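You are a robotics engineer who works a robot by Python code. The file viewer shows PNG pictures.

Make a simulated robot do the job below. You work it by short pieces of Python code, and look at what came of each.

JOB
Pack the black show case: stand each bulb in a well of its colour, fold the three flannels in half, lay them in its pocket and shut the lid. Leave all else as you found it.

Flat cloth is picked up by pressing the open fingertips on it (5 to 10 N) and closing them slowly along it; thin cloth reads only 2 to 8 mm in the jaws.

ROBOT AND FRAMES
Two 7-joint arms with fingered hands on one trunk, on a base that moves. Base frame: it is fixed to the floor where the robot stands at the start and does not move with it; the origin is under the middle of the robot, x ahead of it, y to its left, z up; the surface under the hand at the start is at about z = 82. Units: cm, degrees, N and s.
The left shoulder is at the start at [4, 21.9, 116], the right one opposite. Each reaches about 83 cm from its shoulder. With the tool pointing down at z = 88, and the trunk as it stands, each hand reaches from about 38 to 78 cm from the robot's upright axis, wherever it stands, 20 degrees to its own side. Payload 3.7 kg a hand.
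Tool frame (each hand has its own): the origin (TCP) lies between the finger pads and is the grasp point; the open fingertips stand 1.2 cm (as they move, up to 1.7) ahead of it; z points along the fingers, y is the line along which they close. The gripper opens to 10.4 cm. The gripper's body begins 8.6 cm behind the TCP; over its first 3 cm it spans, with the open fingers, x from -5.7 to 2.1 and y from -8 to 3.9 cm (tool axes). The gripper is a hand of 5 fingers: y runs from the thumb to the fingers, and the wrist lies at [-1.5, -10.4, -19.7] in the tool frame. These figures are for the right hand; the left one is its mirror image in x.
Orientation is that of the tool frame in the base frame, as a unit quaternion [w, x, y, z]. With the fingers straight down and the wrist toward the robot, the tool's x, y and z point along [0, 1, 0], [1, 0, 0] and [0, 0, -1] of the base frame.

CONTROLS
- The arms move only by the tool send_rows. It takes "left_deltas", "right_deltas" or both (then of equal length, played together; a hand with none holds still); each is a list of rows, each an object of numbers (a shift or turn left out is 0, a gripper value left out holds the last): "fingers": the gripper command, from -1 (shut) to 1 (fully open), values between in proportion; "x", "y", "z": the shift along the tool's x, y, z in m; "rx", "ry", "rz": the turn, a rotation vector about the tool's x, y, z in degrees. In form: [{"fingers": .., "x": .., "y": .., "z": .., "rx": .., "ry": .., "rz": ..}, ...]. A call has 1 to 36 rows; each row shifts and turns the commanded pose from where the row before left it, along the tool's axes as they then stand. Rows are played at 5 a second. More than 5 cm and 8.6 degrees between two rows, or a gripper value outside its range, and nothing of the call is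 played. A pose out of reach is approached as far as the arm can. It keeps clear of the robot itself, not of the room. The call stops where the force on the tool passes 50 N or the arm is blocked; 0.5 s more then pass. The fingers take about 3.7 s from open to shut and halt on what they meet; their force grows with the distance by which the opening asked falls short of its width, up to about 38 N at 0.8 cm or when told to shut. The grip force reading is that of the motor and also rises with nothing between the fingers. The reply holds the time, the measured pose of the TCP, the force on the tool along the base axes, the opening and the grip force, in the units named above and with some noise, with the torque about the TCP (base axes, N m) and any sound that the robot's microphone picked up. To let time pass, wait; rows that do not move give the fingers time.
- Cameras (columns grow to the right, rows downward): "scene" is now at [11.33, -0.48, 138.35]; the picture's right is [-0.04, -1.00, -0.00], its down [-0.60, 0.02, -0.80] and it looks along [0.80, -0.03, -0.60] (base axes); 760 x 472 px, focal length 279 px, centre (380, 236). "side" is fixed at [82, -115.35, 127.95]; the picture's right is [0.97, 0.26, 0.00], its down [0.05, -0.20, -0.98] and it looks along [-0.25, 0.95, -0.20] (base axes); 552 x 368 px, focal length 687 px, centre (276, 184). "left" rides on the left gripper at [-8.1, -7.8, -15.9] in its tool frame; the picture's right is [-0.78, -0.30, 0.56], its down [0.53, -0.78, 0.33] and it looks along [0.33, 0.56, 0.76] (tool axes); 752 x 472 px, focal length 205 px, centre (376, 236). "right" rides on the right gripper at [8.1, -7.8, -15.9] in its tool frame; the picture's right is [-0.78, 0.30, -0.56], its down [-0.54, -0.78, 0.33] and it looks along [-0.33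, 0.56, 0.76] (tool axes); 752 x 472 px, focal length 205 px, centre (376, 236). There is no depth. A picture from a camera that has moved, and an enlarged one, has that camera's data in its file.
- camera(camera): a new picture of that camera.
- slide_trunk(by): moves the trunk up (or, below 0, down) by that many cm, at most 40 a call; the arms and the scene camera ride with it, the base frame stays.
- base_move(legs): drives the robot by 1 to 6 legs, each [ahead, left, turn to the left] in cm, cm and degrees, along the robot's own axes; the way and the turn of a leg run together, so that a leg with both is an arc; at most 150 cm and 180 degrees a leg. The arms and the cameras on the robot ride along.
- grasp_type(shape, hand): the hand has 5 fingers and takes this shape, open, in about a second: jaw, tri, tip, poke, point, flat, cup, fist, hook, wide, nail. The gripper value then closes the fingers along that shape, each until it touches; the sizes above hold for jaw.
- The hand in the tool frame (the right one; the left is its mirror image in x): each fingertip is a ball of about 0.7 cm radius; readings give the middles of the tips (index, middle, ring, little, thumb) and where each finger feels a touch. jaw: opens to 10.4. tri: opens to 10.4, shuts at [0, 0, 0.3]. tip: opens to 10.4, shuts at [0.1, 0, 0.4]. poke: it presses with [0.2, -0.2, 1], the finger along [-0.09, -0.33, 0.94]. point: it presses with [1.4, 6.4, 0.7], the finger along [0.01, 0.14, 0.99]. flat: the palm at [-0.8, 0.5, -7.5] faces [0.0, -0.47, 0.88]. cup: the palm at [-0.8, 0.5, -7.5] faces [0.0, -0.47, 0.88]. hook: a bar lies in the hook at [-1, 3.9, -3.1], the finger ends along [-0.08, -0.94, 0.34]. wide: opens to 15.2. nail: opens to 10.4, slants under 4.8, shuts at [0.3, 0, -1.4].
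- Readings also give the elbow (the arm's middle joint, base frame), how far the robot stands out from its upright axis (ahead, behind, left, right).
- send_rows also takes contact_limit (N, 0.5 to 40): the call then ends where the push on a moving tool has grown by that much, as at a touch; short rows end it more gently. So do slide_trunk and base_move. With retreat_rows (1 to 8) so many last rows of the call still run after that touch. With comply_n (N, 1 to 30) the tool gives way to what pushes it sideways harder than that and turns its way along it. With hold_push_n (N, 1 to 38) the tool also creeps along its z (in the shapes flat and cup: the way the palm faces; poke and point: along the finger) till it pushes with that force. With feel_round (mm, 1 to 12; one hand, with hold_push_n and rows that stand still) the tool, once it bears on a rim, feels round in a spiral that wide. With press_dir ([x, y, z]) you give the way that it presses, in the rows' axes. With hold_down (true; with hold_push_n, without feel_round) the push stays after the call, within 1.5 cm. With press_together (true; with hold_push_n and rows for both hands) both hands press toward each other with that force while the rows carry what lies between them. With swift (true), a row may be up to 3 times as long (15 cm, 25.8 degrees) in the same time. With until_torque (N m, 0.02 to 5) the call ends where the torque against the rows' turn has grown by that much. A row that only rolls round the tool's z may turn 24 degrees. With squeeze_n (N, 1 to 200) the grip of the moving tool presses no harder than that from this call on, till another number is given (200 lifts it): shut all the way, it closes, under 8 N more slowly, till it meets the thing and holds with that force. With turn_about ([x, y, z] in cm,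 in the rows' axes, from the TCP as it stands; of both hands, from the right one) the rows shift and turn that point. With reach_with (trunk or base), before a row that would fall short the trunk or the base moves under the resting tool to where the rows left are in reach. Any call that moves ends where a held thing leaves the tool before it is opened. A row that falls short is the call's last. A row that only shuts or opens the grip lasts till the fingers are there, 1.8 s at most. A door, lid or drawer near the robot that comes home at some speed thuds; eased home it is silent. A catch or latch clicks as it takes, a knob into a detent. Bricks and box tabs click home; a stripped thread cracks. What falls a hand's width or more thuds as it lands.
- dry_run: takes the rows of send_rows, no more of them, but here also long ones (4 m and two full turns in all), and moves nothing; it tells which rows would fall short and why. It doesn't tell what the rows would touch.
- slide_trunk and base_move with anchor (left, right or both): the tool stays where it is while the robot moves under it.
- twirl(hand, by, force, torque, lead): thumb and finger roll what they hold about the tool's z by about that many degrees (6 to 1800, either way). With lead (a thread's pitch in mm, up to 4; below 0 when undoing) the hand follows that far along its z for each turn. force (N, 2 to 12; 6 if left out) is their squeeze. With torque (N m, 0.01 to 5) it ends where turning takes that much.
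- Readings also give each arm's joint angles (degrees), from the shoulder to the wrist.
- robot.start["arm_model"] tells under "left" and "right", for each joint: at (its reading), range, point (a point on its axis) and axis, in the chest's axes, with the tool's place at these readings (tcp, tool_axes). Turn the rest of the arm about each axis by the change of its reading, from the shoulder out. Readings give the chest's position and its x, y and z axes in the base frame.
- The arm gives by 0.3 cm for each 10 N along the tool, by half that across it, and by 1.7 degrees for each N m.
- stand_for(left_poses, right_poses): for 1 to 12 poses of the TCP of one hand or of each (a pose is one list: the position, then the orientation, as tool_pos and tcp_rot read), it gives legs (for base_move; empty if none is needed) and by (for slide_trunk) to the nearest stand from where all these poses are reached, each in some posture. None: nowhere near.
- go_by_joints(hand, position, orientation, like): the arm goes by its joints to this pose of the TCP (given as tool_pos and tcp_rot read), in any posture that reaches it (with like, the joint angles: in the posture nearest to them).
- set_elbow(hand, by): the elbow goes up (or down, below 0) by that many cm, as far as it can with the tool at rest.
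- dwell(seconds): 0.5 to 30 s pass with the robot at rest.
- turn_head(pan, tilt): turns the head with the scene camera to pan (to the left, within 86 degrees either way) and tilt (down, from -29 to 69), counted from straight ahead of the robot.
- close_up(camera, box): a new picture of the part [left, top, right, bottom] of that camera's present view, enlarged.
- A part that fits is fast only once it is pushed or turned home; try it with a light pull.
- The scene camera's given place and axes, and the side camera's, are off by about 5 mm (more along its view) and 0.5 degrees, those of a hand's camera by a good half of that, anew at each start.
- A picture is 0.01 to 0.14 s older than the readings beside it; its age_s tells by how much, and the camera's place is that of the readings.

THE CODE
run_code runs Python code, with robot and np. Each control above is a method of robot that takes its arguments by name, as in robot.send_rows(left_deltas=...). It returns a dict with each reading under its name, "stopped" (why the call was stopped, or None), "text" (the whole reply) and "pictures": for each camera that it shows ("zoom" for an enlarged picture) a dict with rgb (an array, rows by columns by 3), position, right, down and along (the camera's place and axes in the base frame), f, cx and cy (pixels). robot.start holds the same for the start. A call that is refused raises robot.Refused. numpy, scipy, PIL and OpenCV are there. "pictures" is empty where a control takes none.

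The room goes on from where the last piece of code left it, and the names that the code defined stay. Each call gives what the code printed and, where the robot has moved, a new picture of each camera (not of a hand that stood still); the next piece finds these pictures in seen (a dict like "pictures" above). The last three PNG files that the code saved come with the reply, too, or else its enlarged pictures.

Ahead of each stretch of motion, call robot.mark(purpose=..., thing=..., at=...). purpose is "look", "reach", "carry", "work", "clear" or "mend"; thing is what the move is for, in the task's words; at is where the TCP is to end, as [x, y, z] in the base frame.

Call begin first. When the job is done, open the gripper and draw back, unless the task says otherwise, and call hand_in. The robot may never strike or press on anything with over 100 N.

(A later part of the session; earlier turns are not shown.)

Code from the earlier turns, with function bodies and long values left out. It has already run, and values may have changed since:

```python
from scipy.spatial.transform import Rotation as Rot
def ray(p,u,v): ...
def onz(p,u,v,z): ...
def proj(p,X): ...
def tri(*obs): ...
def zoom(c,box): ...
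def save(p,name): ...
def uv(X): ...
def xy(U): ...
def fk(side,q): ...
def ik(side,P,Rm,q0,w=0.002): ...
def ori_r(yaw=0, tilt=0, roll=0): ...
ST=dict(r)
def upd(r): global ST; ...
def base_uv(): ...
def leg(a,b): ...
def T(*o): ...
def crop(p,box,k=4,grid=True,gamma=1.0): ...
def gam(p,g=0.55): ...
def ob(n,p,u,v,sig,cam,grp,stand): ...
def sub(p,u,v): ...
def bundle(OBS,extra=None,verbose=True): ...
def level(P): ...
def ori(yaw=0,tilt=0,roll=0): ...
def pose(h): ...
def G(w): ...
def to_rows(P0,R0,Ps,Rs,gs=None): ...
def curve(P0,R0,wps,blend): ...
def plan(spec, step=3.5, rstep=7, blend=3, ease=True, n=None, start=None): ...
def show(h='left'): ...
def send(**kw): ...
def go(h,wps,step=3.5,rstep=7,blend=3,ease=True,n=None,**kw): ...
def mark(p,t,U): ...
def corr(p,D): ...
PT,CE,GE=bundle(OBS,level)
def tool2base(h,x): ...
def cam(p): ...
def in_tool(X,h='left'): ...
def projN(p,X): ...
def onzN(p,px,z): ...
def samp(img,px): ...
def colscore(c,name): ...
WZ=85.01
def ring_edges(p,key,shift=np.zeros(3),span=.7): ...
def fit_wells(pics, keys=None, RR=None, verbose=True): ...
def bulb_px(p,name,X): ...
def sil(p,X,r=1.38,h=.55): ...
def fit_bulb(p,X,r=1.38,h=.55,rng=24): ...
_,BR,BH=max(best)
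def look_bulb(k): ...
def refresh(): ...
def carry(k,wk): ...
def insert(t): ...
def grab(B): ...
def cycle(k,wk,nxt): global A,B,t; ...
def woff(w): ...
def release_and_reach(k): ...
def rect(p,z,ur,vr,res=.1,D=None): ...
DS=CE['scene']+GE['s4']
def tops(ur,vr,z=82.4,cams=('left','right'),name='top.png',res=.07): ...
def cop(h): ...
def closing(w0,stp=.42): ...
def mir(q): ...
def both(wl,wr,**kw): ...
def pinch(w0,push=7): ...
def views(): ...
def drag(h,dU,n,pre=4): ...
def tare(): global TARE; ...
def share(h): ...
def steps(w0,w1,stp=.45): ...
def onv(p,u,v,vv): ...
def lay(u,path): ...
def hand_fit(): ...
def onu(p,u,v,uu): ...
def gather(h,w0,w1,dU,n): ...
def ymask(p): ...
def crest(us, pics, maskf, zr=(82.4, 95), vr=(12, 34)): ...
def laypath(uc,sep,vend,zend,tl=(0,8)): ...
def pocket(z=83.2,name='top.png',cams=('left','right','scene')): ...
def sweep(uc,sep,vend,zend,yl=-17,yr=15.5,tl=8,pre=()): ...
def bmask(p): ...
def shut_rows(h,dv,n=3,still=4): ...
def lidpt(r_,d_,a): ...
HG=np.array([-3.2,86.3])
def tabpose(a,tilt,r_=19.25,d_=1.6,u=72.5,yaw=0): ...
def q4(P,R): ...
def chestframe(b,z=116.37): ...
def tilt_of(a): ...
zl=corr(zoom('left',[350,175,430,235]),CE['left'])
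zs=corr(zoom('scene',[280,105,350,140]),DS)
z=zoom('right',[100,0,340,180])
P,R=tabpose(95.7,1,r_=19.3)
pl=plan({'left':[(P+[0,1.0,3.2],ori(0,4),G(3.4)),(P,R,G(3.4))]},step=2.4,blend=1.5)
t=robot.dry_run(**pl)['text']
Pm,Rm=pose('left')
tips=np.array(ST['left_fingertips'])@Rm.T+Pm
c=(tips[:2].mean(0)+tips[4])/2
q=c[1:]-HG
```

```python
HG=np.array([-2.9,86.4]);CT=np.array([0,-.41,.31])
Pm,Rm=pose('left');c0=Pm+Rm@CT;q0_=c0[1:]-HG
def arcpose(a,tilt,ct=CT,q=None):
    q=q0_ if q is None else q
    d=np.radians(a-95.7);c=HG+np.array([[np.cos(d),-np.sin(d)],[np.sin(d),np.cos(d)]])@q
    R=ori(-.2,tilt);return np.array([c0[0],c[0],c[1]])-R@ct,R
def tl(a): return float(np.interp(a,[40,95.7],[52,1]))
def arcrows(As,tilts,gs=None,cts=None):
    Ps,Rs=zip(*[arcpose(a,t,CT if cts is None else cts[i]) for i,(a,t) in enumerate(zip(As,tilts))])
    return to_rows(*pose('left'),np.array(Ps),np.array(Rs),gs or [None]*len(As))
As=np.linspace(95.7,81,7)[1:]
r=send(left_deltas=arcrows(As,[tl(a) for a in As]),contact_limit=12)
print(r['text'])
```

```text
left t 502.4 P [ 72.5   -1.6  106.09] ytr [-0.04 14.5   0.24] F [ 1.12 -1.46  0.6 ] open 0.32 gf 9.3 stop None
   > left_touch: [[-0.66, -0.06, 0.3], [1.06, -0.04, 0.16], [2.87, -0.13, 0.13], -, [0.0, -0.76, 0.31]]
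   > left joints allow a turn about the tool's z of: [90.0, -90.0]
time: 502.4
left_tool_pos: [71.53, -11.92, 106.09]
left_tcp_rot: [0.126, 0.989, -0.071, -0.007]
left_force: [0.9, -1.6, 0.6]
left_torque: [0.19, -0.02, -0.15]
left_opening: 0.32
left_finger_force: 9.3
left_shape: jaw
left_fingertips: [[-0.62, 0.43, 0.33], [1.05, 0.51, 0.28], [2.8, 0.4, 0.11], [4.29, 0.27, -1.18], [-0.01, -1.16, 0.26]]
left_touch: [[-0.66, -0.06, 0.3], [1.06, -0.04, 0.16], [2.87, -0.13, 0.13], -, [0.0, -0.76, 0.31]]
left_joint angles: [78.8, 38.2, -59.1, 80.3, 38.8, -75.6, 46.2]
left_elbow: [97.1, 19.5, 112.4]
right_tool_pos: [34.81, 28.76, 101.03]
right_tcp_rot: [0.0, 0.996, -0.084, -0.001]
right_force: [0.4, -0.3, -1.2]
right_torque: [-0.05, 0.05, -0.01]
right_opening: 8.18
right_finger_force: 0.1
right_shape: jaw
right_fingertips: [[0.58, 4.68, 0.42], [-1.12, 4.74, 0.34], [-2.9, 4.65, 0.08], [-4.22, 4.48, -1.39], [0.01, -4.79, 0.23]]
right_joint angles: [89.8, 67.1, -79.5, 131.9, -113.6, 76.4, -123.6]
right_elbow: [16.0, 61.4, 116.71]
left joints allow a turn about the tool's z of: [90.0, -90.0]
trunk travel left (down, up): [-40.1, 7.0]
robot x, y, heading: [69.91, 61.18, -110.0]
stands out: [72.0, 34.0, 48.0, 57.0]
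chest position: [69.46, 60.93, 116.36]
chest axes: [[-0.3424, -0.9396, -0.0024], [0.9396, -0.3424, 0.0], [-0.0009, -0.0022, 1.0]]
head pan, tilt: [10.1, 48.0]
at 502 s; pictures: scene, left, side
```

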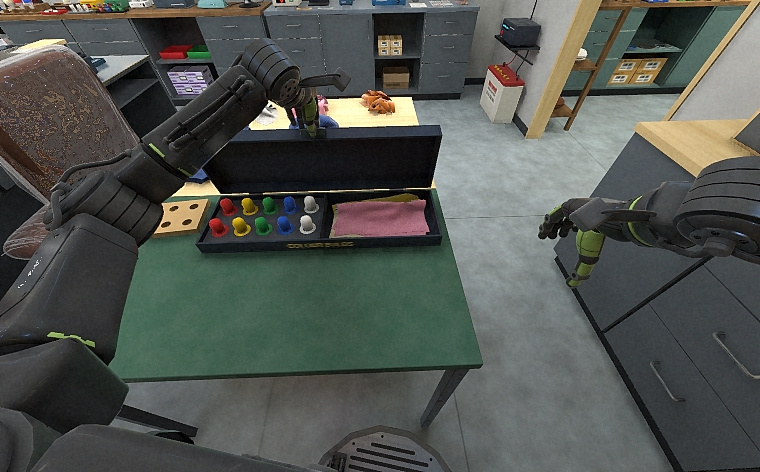

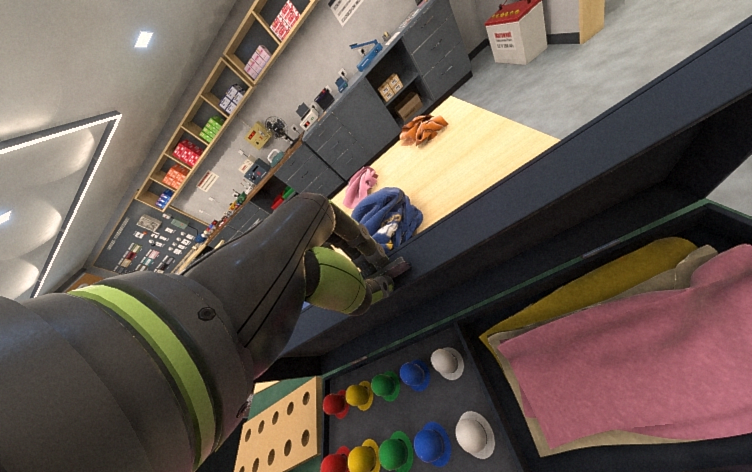

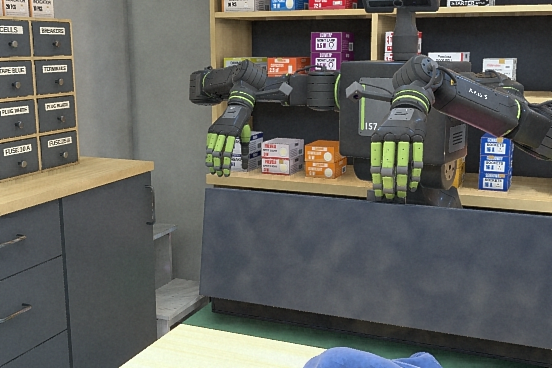

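```python
As=np.array([78.5,74.5,70,65.5,61,56.5,52,47.5,43,39,36])
def tl(a): return float(np.interp(a,[36,40,95.7],[54,52,1]))
rows=arcrows(As,[tl(a) for a in As])
t=robot.dry_run(left_deltas=rows)['text'];print(t.split('\n')[0])
if t.startswith('every row'):
    r=send(left_deltas=rows)
    print(ST['left_fingertips'],ST['left_joint angles'],uv(ST['left_elbow']))
    save(gam(zoom('left',[320,200,460,340]),.6),'a.png');save(gam(zoom('right',[0,0,200,130]),.6),'b.png')
```

```text
every row is in reach
left t 505.0 P [72.56 11.73 99.29] ytr [-0.09 54.01 -0.15] F [ 2.16 -4.44 -2.8 ] open 0.27 gf 9.5 stop None
   > left_touch: [[-0.65, -0.12, 0.3], [1.02, -0.19, 0.34], [2.8, -0.29, 0.15], -, [0.15, -0.72, 0.31]]
   > left joints allow a turn about the tool's z of: [310.0, -130.0]
[[-0.62, 0.43, 0.33], [1.06, 0.52, 0.27], [2.8, 0.4, 0.11], [4.28, 0.22, -1.26], [0.08, -1.28, 0.35]] [46.8, 55.4, -69.3, 124.7, -29.4, -76.5, 90.4] [102.27  42.52 103.5 ]
at 505 s; pictures: scene, left, side, a.png, b.png
```

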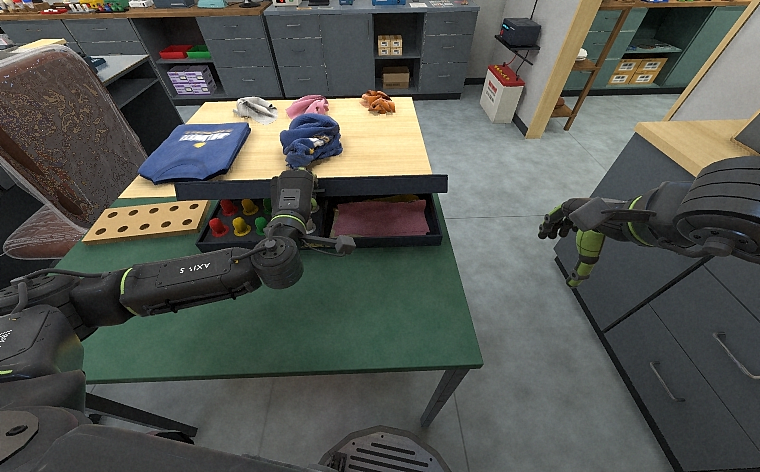

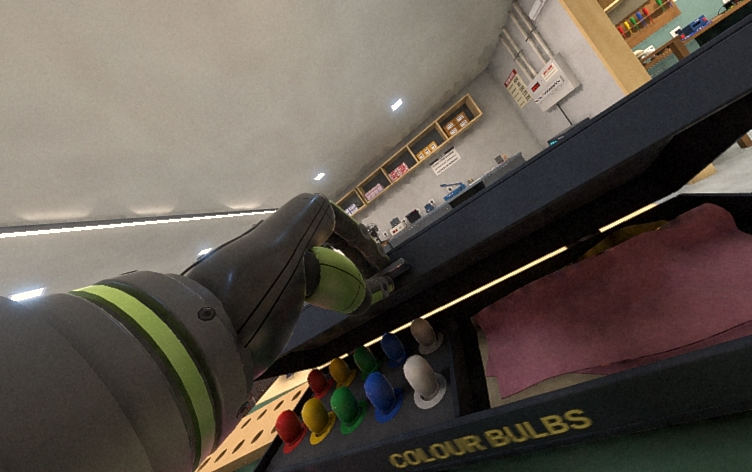

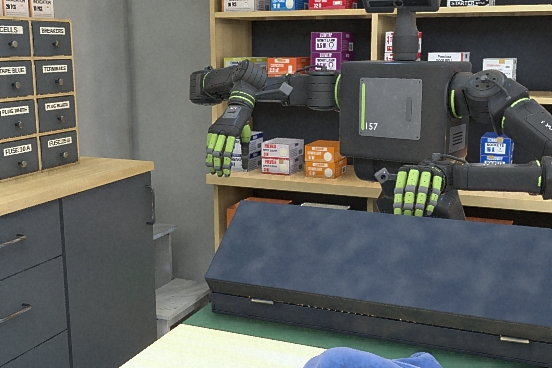

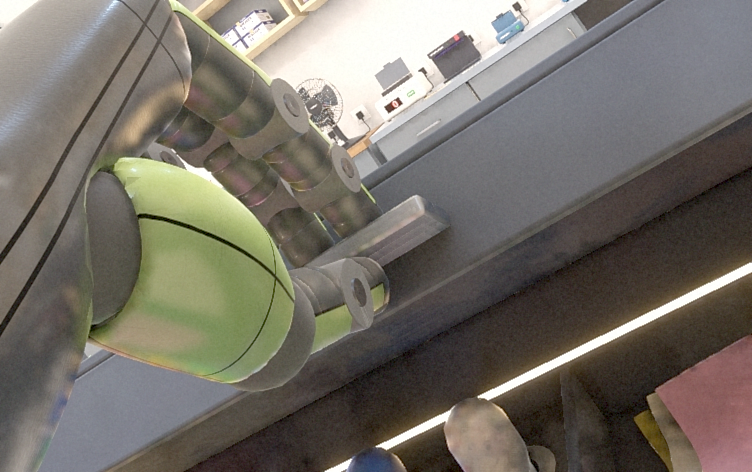

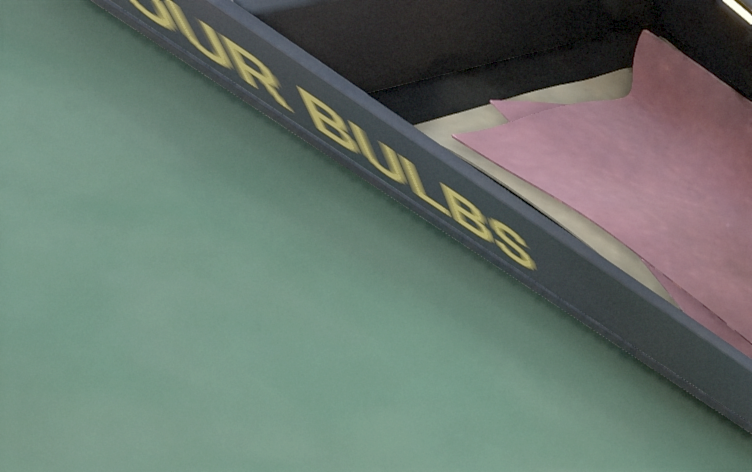

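```python
r=send(left_deltas=[dict(fingers=G(5.2),z=.0003)]*6+[{}]*3)
print(ST['left_fingertips'])
save(gam(zoom('left',[320,200,460,340]),.6),'a.png');save(gam(zoom('side',[180,170,450,350]),.7),'b.png')
```

```text
left t 509.7 P [72.42 11.72 99.42] ytr [-0.09 54.01 -0.15] F [0.37 0.26 0.  ] open 5.35 gf 0.0 stop None
   > left_mean force: [0.53, 0.76, -0.17]
   > left_touch: [-, -, -, -, [-0.02, -2.92, 0.12]]
   > right_mean force: [0.21, -0.3, -1.19]
   > left joints allow a turn about the tool's z of: [310.0, -130.0]
[[-0.58, 3.27, 0.4], [1.09, 3.3, 0.4], [2.82, 3.37, -0.02], [4.22, 3.54, -1.14], [-0.04, -3.6, 0.3]]
at 510 s; pictures: scene, left, side, a.png, b.png
```

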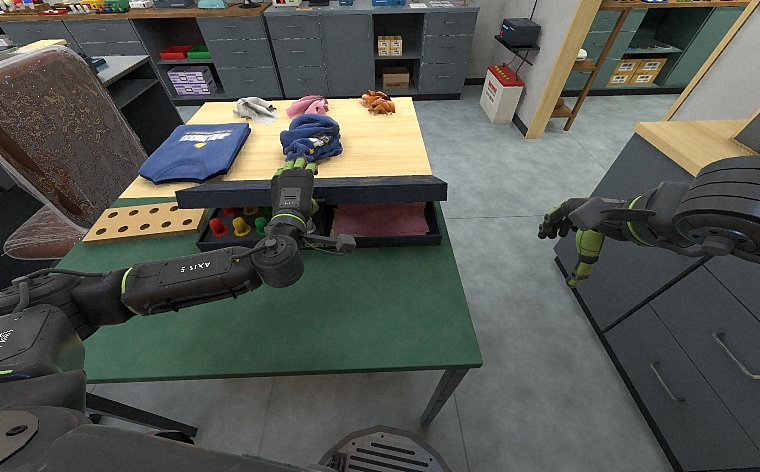

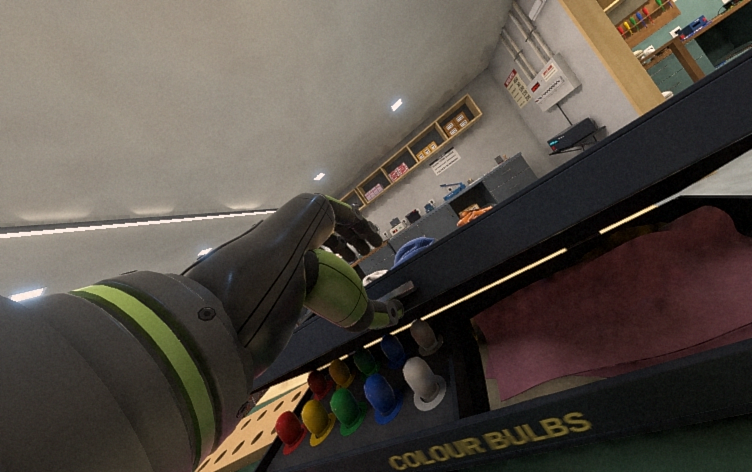

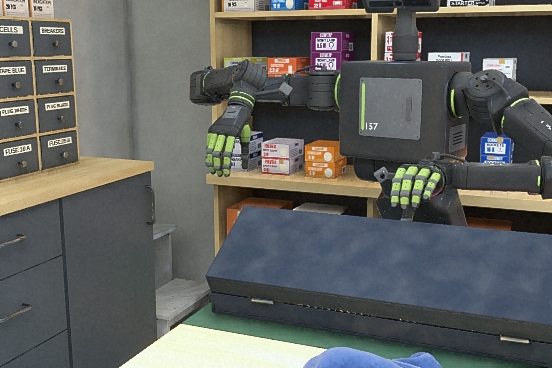

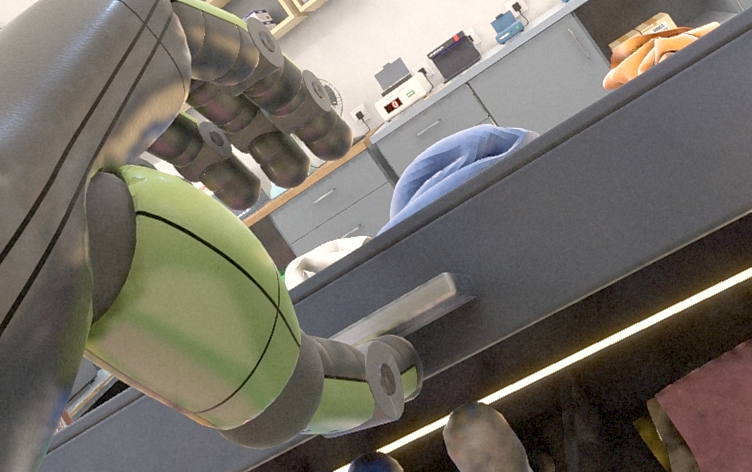

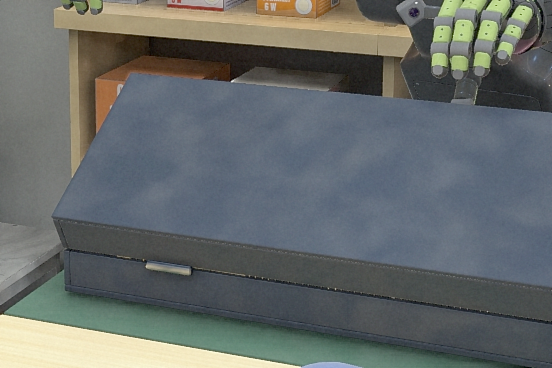

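```python
Pm,Rm=pose('left');tt=np.array(ST['left_fingertips'][4]);c=Pm+Rm@tt;q=c[1:]-HG
r0=np.linalg.norm(q);a0=np.degrees(np.arctan2(q[1],q[0]));print(r0,a0)
As=np.array([a0-1.5,a0-4.5,a0-8.5,a0-12.5,a0-16.5,a0-20,8.3,6.2,4.6,3.4,2.5,1.8,1.1,0.4])
Rs_=np.interp(np.arange(len(As)),[-1,2,20],[r0,19.05,19.1])
R=ori(-.1,54)
Ps=np.array([np.r_[c[0],HG+rr_*np.array([np.cos(np.radians(a)),np.sin(np.radians(a))])]-R@tt for a,rr_ in zip(As,Rs_)])
print(Ps[[0,-1]])
rows=to_rows(Pm,Rm,Ps,np.array([R]*len(As)),[None]*len(As))+[{}]*2
t=robot.dry_run(left_deltas=rows)['text'];print(t.split('\n')[0])
if t.startswith('every row'):
    mark('work','lid',Ps[-1])
    r=send(left_deltas=rows)
    save(gam(zoom('left',[300,180,500,360]),.6),'a.png');save(gam(zoom('side',[180,190,450,350]),.7),'b.png');save(gam(zoom('right',[80,0,380,190]),.6),'c.png')
```

```text
19.251049066595396 31.055309369978616
[[72.42 11.91 98.95]
 [72.42 14.31 89.62]]
every row is in reach
left t 513.0 P [72.41 14.25 89.61] ytr [-0.09 54.01 -0.15] F [ 0.37 -0.45  0.8 ] open 5.29 gf 0.0 stop None
   > left_mean force: [0.29, -0.52, 0.85]
   > right_mean force: [0.2, -0.32, -1.22]
   > left joints allow a turn about the tool's z of: [120.0, -160.0]
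at 513 s; pictures: scene, left, side, a.png, b.png, c.png
```

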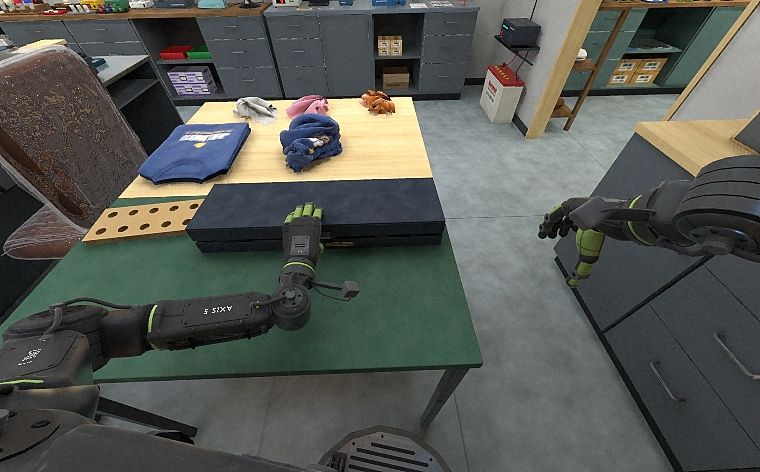

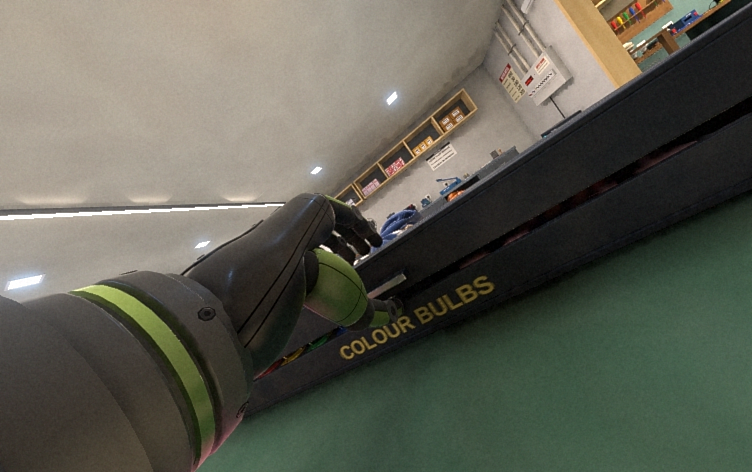

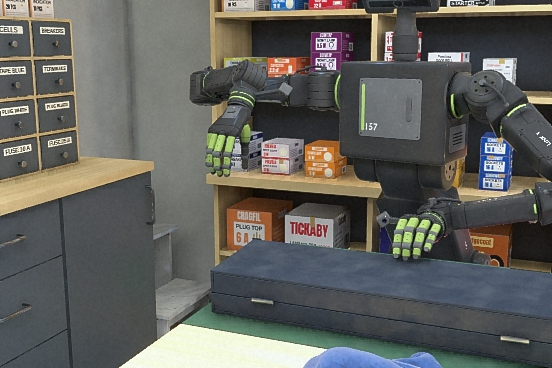

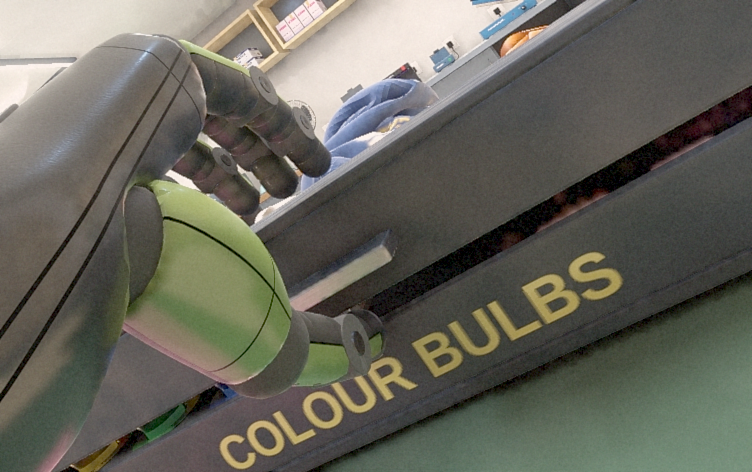

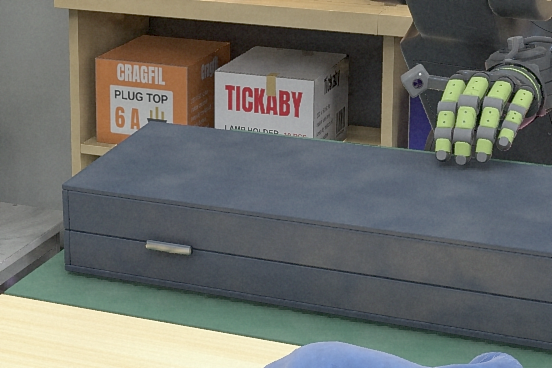

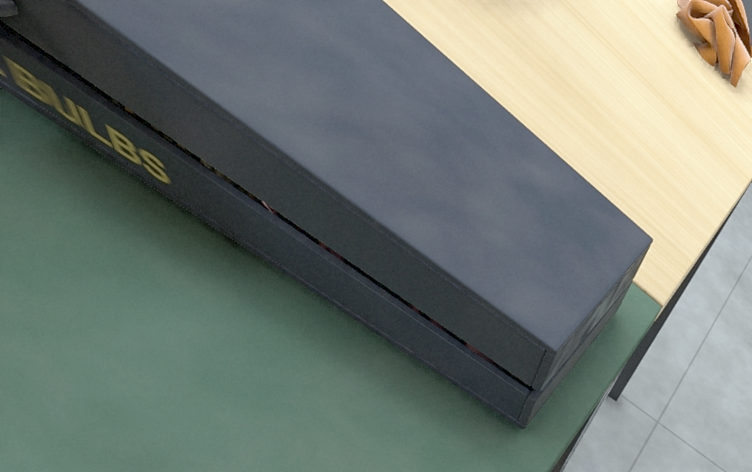

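```python
Pm,Rm=pose('left')
mark('work','lid',Pm+[0,.3,-1.8])
r=send(left_deltas=drag('left',[0,.3,-2.0],10,pre=0),contact_limit=10)
print(r['text'])
save(gam(zoom('left',[300,180,500,360]),.6),'a.png');save(gam(zoom('right',[80,0,380,190]),.6),'c.png')
```

```text
left t 515.5 P [72.42 14.44 88.96] ytr [ 0.07 55.1  -0.29] F [ 0.68 -1.92  6.6 ] open 5.29 gf 0.1 stop stopped in row 10 (left hand): the force on the tool changed by as much as was asked; the commanded pose now lies on the row's line, as far along as the tool got
   > left_touch: [[-0.61, 2.93, 0.75], [1.11, 2.89, 0.66], -, -, -]
   > left joints allow a turn about the tool's z of: [120.0, -160.0]
   > stopped in row 10 (left hand): the force on the tool changed by as much as was asked; the commanded pose now lies on the row's line, as far along as the tool got
time: 515.5
left_tool_pos: [73.74, 3.96, 88.96]
left_tcp_rot: [0.461, 0.884, -0.064, -0.035]
left_force: [0.4, -2.0, 6.6]
left_torque: [0.01, 0.01, -0.14]
left_opening: 5.29
left_finger_force: 0.1
left_shape: jaw
left_fingertips: [[-0.58, 3.27, 0.4], [1.09, 3.3, 0.4], [2.82, 3.37, -0.02], [4.22, 3.54, -1.14], [0.09, -3.52, 0.33]]
left_touch: [[-0.61, 2.93, 0.75], [1.11, 2.89, 0.66], -, -, -]
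left_joint angles: [34.5, 51.3, -74.8, 115.5, -48.2, -76.5, 102.8]
left_elbow: [106.61, 30.12, 98.99]
right_tool_pos: [34.77, 28.78, 101.02]
right_tcp_rot: [0.0, 0.996, -0.084, -0.001]
right_force: [0.2, -0.5, -1.2]
right_torque: [-0.01, 0.03, -0.01]
right_opening: 8.18
right_finger_force: 0.0
right_shape: jaw
right_fingertips: [[0.58, 4.68, 0.42], [-1.12, 4.74, 0.34], [-2.9, 4.65, 0.08], [-4.22, 4.48, -1.39], [0.01, -4.79, 0.23]]
right_joint angles: [89.9, 66.9, -79.5, 131.6, -113.5, 76.4, -123.8]
right_elbow: [15.99, 61.29, 116.72]
left joints allow a turn about the tool's z of: [120.0, -160.0]
trunk travel left (down, up): [-40.0, 7.1]
robot x, y, heading: [69.91, 61.17, -110.0]
stands out: [55.0, 34.0, 52.0, 57.0]
chest position: [69.47, 61.08, 116.28]
chest axes: [[-0.3424, -0.9395, -0.0009], [0.9395, -0.3424, 0.0004], [-0.0007, -0.0008, 1.0]]
head pan, tilt: [10.1, 48.0]
stopped in row 10 (left hand): the force on the tool changed by as much as was asked; the commanded pose now lies on the row's line, as far along as the tool got
at 516 s; pictures: scene, left, side, a.png, c.png
```

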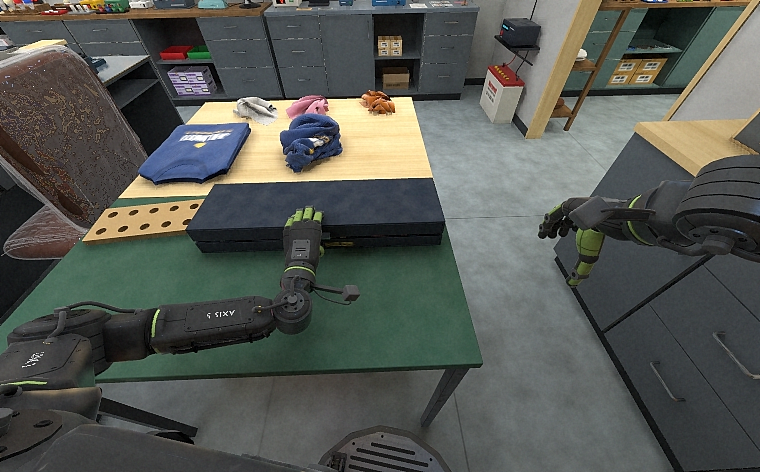

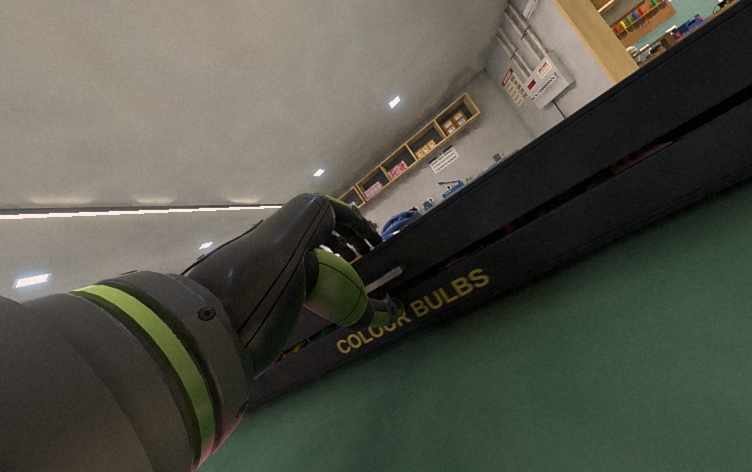

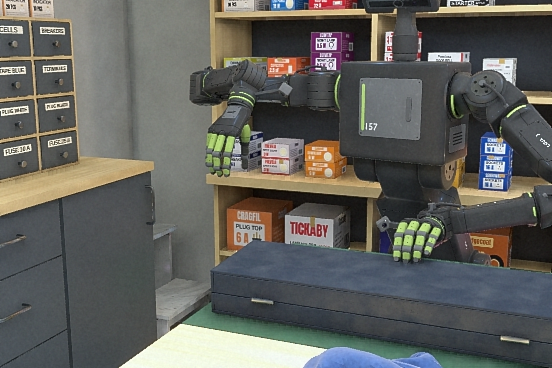

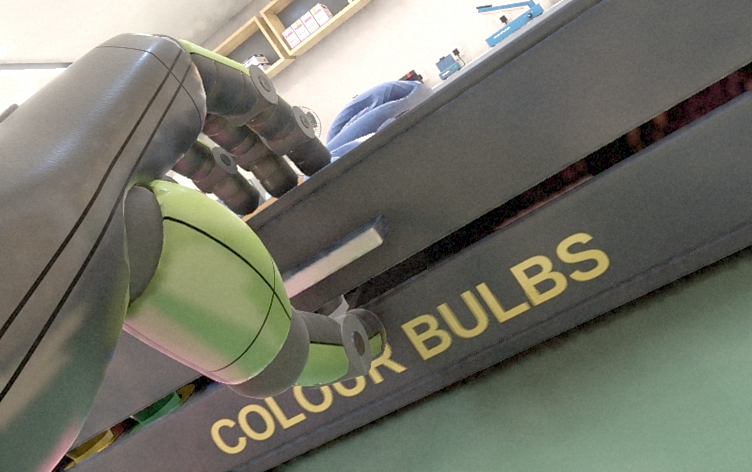

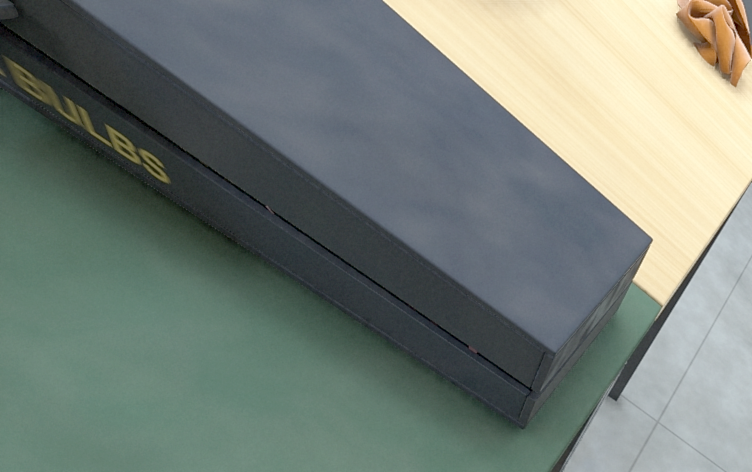

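```python
save(gam(zoom('left',[355,270,435,330]),.45),'a.png');save(gam(zoom('left',[250,300,370,400]),.45),'b.png');save(gam(zoom('left',[420,80,752,300]),.45),'c.png')
print('BR',BR,'BH',BH, 'WZ',WZ)
for k in ('BULB','WELL'):
    print(k,globals()[k])
```

```text
BR 1.4 BH 0.6 WZ 85.01
BULB {'N0': array([110.53,   5.2 ,  86.48]), 'F0': array([111.25,  -1.11,  86.48]), 'N1': array([115.87,   5.86,  86.48]), 'F1': array([116.66,  -0.47,  86.48]), 'N2': array([121.26,   6.45,  86.48]), 'F2': array([122.02,   0.16,  86.48]), 'N3': array([126.6 ,   7.18,  86.48]), 'F3': array([127.33,   0.85,  86.48]), 'N4': array([131.95,   7.83,  86.48]), 'F4': array([132.71,   1.55,  86.48])}
WELL {'Fblue': array([82.67,  2.16, 85.01]), 'Fgreen': array([88.26,  2.16, 85.02]), 'Fred': array([99.46,  2.24, 85.01]), 'Fwhite': array([77.07,  2.11, 85.01]), 'Fyellow': array([93.85,  2.21, 85.01]), 'Nblue': array([82.62,  9.73, 85.03]), 'Ngreen': array([88.22,  9.76, 85.02]), 'Nred': array([99.41,  9.83, 85.01]), 'Nwhite': array([77.02,  9.7 , 85.01]), 'Nyellow': array([93.81,  9.81, 85.02])}
at 516 s; pictures: a.png, b.png, c.png
```

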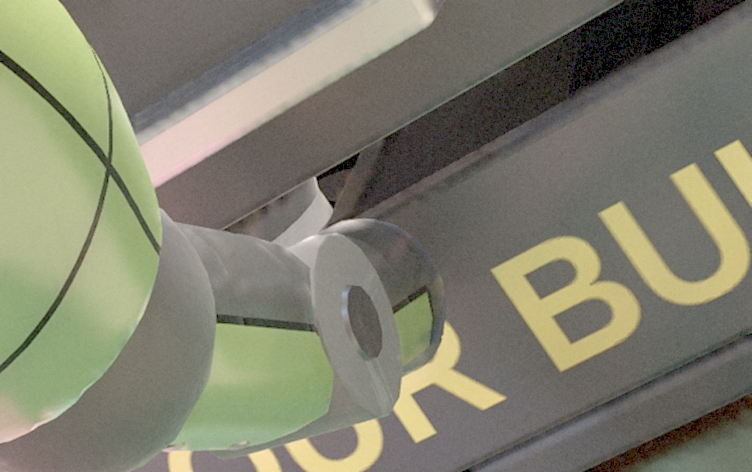

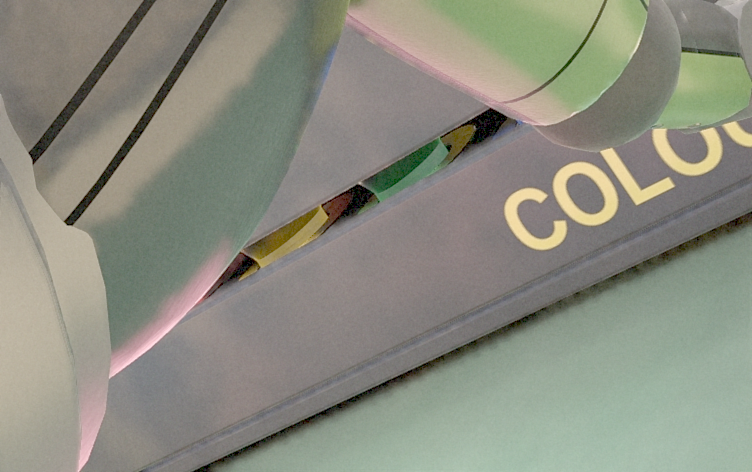

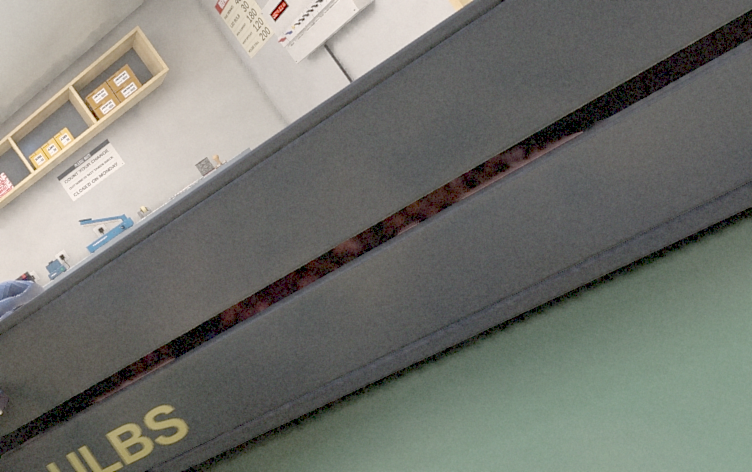

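```python
r=send(left_deltas=drag('left',[0,0,-2.2],10,pre=0),contact_limit=22)
print([l for l in r['text'].split('\n') if 'sound' in l or 'click' in l or 'thud' in l or 'heard' in l])
save(gam(zoom('left',[300,180,500,360]),.6),'a.png');save(gam(zoom('right',[80,0,380,190]),.6),'c.png')
```

```text
left t 518.0 P [72.4  14.62 88.07] ytr [ 0.56 56.75 -0.56] F [ 1.72  2.07 24.4 ] open 5.51 gf 0.1 stop None
   > left_touch: [[-0.75, 3.19, 0.56], [1.09, 3.4, 0.95], [2.63, 3.0, 0.34], -, -]
   > left joints allow a turn about the tool's z of: [120.0, -170.0]
   > heard: click
['heard: click']
at 518 s; pictures: scene, right, left, side, a.png, c.png
```

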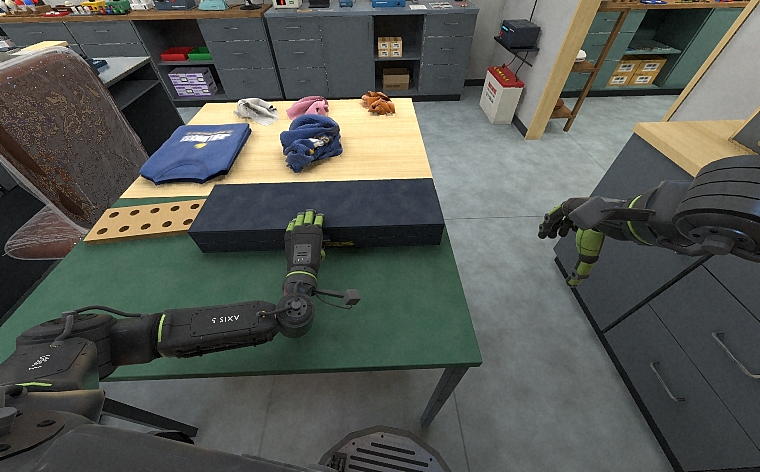

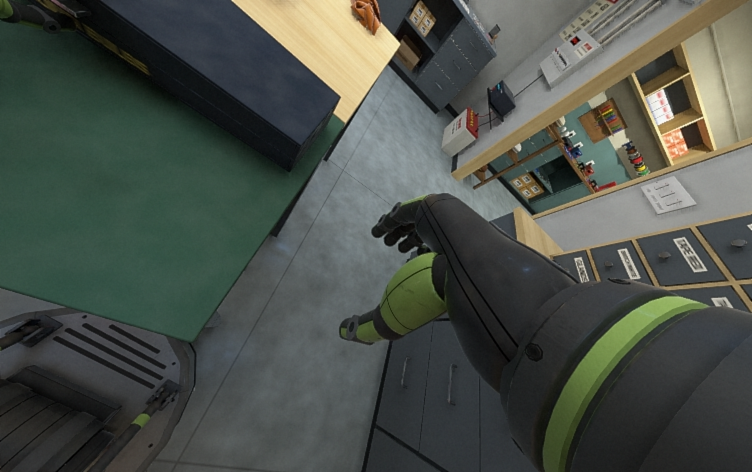

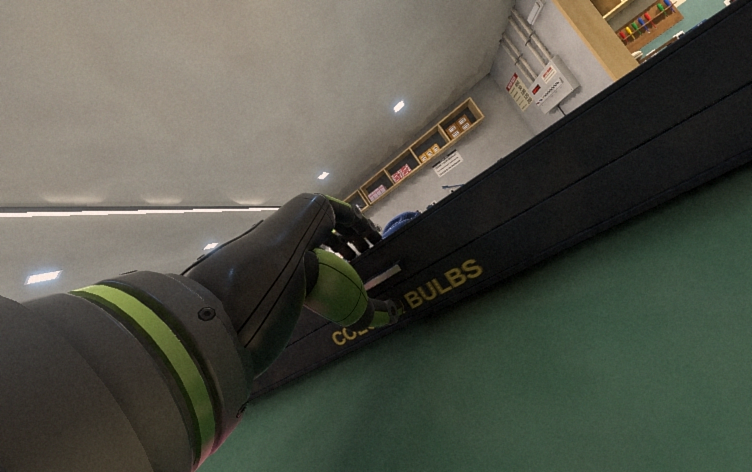

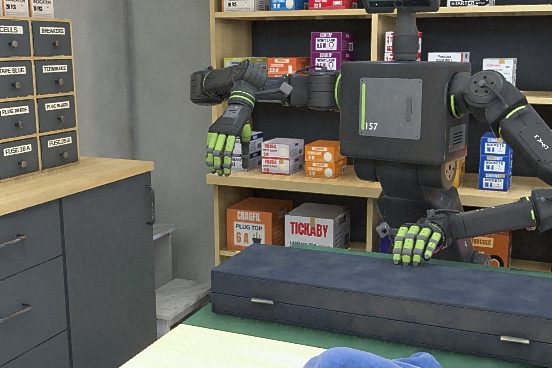

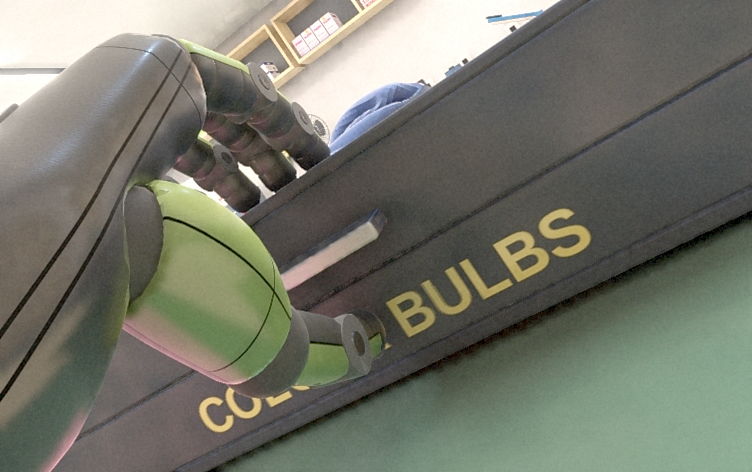

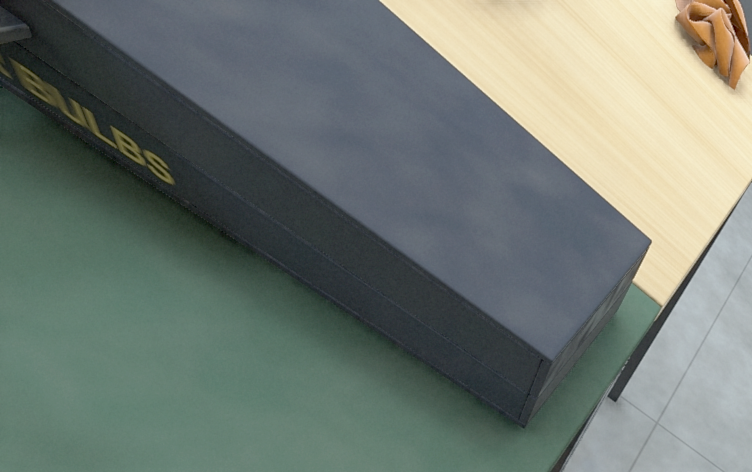

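```python
Pm,Rm=pose('left')
wps=[(Pm+[0,.7,2.2],ori(0,56)),(Pm+[0,6,2.6],ori(0,54)),([76,23,96],ori(0,38)),([88,24,103],ori(0,15),1.0)]
pl=plan({'left':wps},step=2.8,blend=1.5)
t=robot.dry_run(**pl)['text'];print(t.split('\n')[0])
if t.startswith('every row'):
    mark('clear','lid',wps[-1][0])
    pl['left_deltas']+= [{}]*3
    r=send(**pl)
    save(gam(zoom('scene',[70,90,470,290]),.7),'a.png');save(gam(zoom('right',[60,0,380,200]),.55),'b.png')
    p0=robot.start['pictures']['scene'];p1=robot.camera(camera='scene')['pictures']['scene']
    save(np.vstack([rect(dict(p0,rgb=gam(p0,.7)),82.4,(35,145),(-20,48),.15,DS),rect(dict(p1,rgb=gam(p1,.7)),82.4,(35,145),(-20,48),.15,DS)]),'c.png')
```

```text
left hand would fall short: row 7, 8, 9, 10, 11, 12 (row 7: joint 4 at its end (1 is at the shoulder); short by 2.0 cm and 3.0 degrees; another posture of the arm reaches the last pose; with reach_with the robot looks for a place from which the rows are in reach)
at 518 s; pictures: scene, side
```

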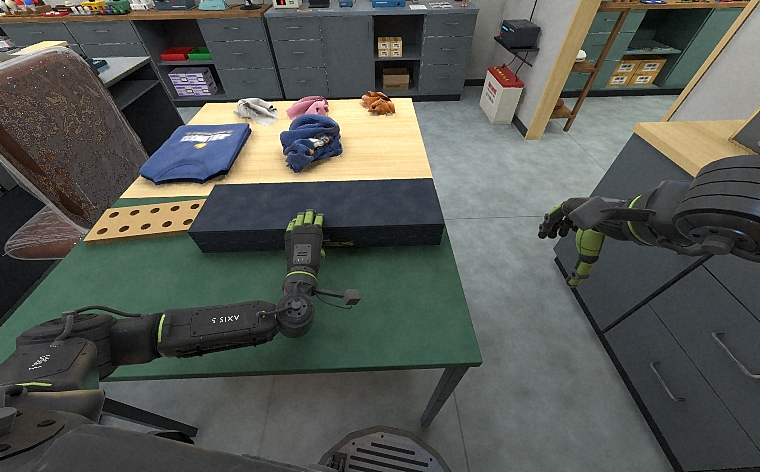

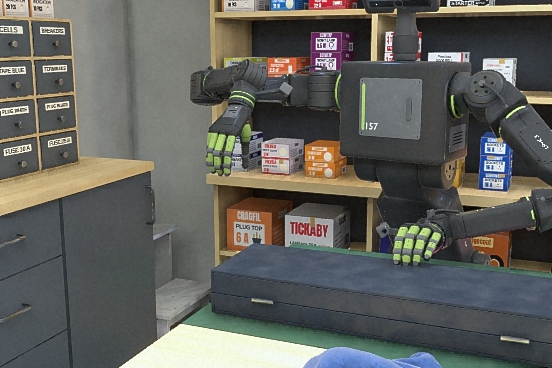

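```python
wps=[(Pm+[0,.7,2.2],ori(0,56)),(Pm+[0,4.2,2.7],ori(0,52)),([76,19.5,97],ori(2,36)),([92,19,105],ori(8,12),1.0)]
pl=plan({'left':wps},step=2.8,blend=1.2)
t=robot.dry_run(**pl)['text'];print(t.split('\n')[0])
# thumb's way past the tab
P_,R_=Pm.copy()+[0,0,-1.4],Rm.copy()
for row in pl['left_deltas'][:7]:
    P_=P_+R_@np.array([row.get(k,0) for k in 'xyz'])*100;R_=R_@Rot.from_rotvec(np.radians([row.get(k,0) for k in('rx','ry','rz')])).as_matrix()
    print(np.round(P_+R_@np.array([0,-3.55,.3]),1),np.round(P_+R_@np.array([0,3.3,.4]),1))
```

```text
every row is in reach
[72.4 16.6 84.4] [72.4 12.7 90.1]
[72.4 17.8 85.8] [72.4 13.8 91.4]
[72.6 20.6 86.7] [72.6 16.2 92. ]
[73.8 21.4 89.2] [73.9 16.5 94. ]
[75.2 21.9 91.8] [75.3 16.6 96.1]
[77.1 22.2 93.9] [77.3 16.5 97.7]
[79.5 22.3 95.4] [79.8 16.3 98.8]
at 518 s; pictures: scene, side
```

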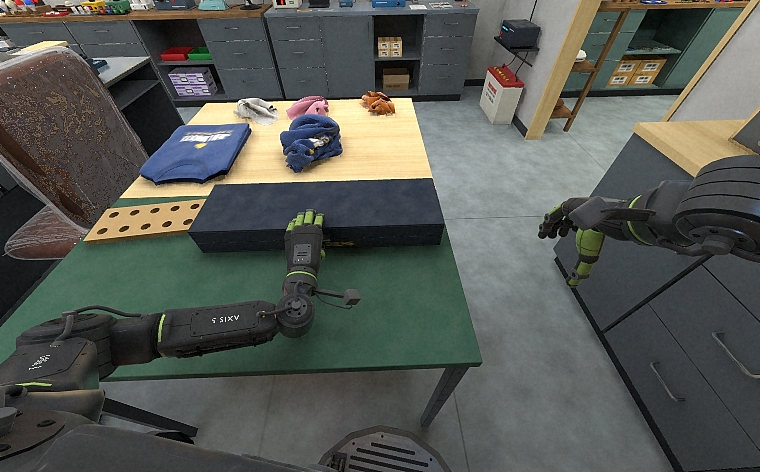

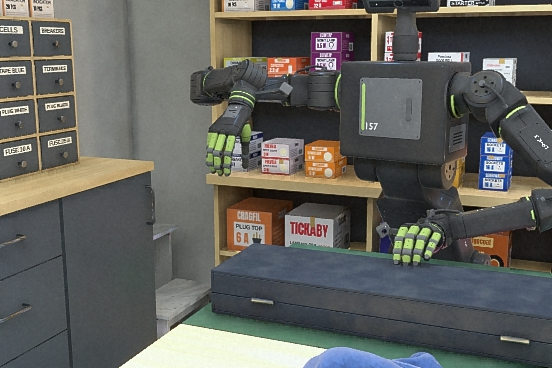

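```python
mark('clear','lid',wps[-1][0])
pl['left_deltas']+= [{}]*3
r=send(**pl)
save(gam(zoom('scene',[70,90,470,290]),.7),'a.png');save(gam(zoom('right',[60,0,380,200]),.55),'b.png')
p0=robot.start['pictures']['scene'];p1=robot.camera(camera='scene')['pictures']['scene']
save(np.vstack([rect(dict(p0,rgb=gam(p0,.7)),82.4,(35,145),(-20,48),.15,DS),rect(dict(p1,rgb=gam(p1,.7)),82.4,(35,145),(-20,48),.15,DS)]),'c.png')
```

```text
left t 521.4 P [ 92.   18.  103.6] ytr [7.46 9.17 0.63] F [ 0.18 -0.58  0.7 ] open 9.86 gf 0.0 stop None
   > left_mean force: [0.25, -0.73, 0.83]
   > right_mean force: [0.27, -0.19, -1.31]
   > left joints allow a turn about the tool's z of: [210.0, -50.0]
at 521 s; pictures: scene, right, left, side, a.png, b.png, c.png
```

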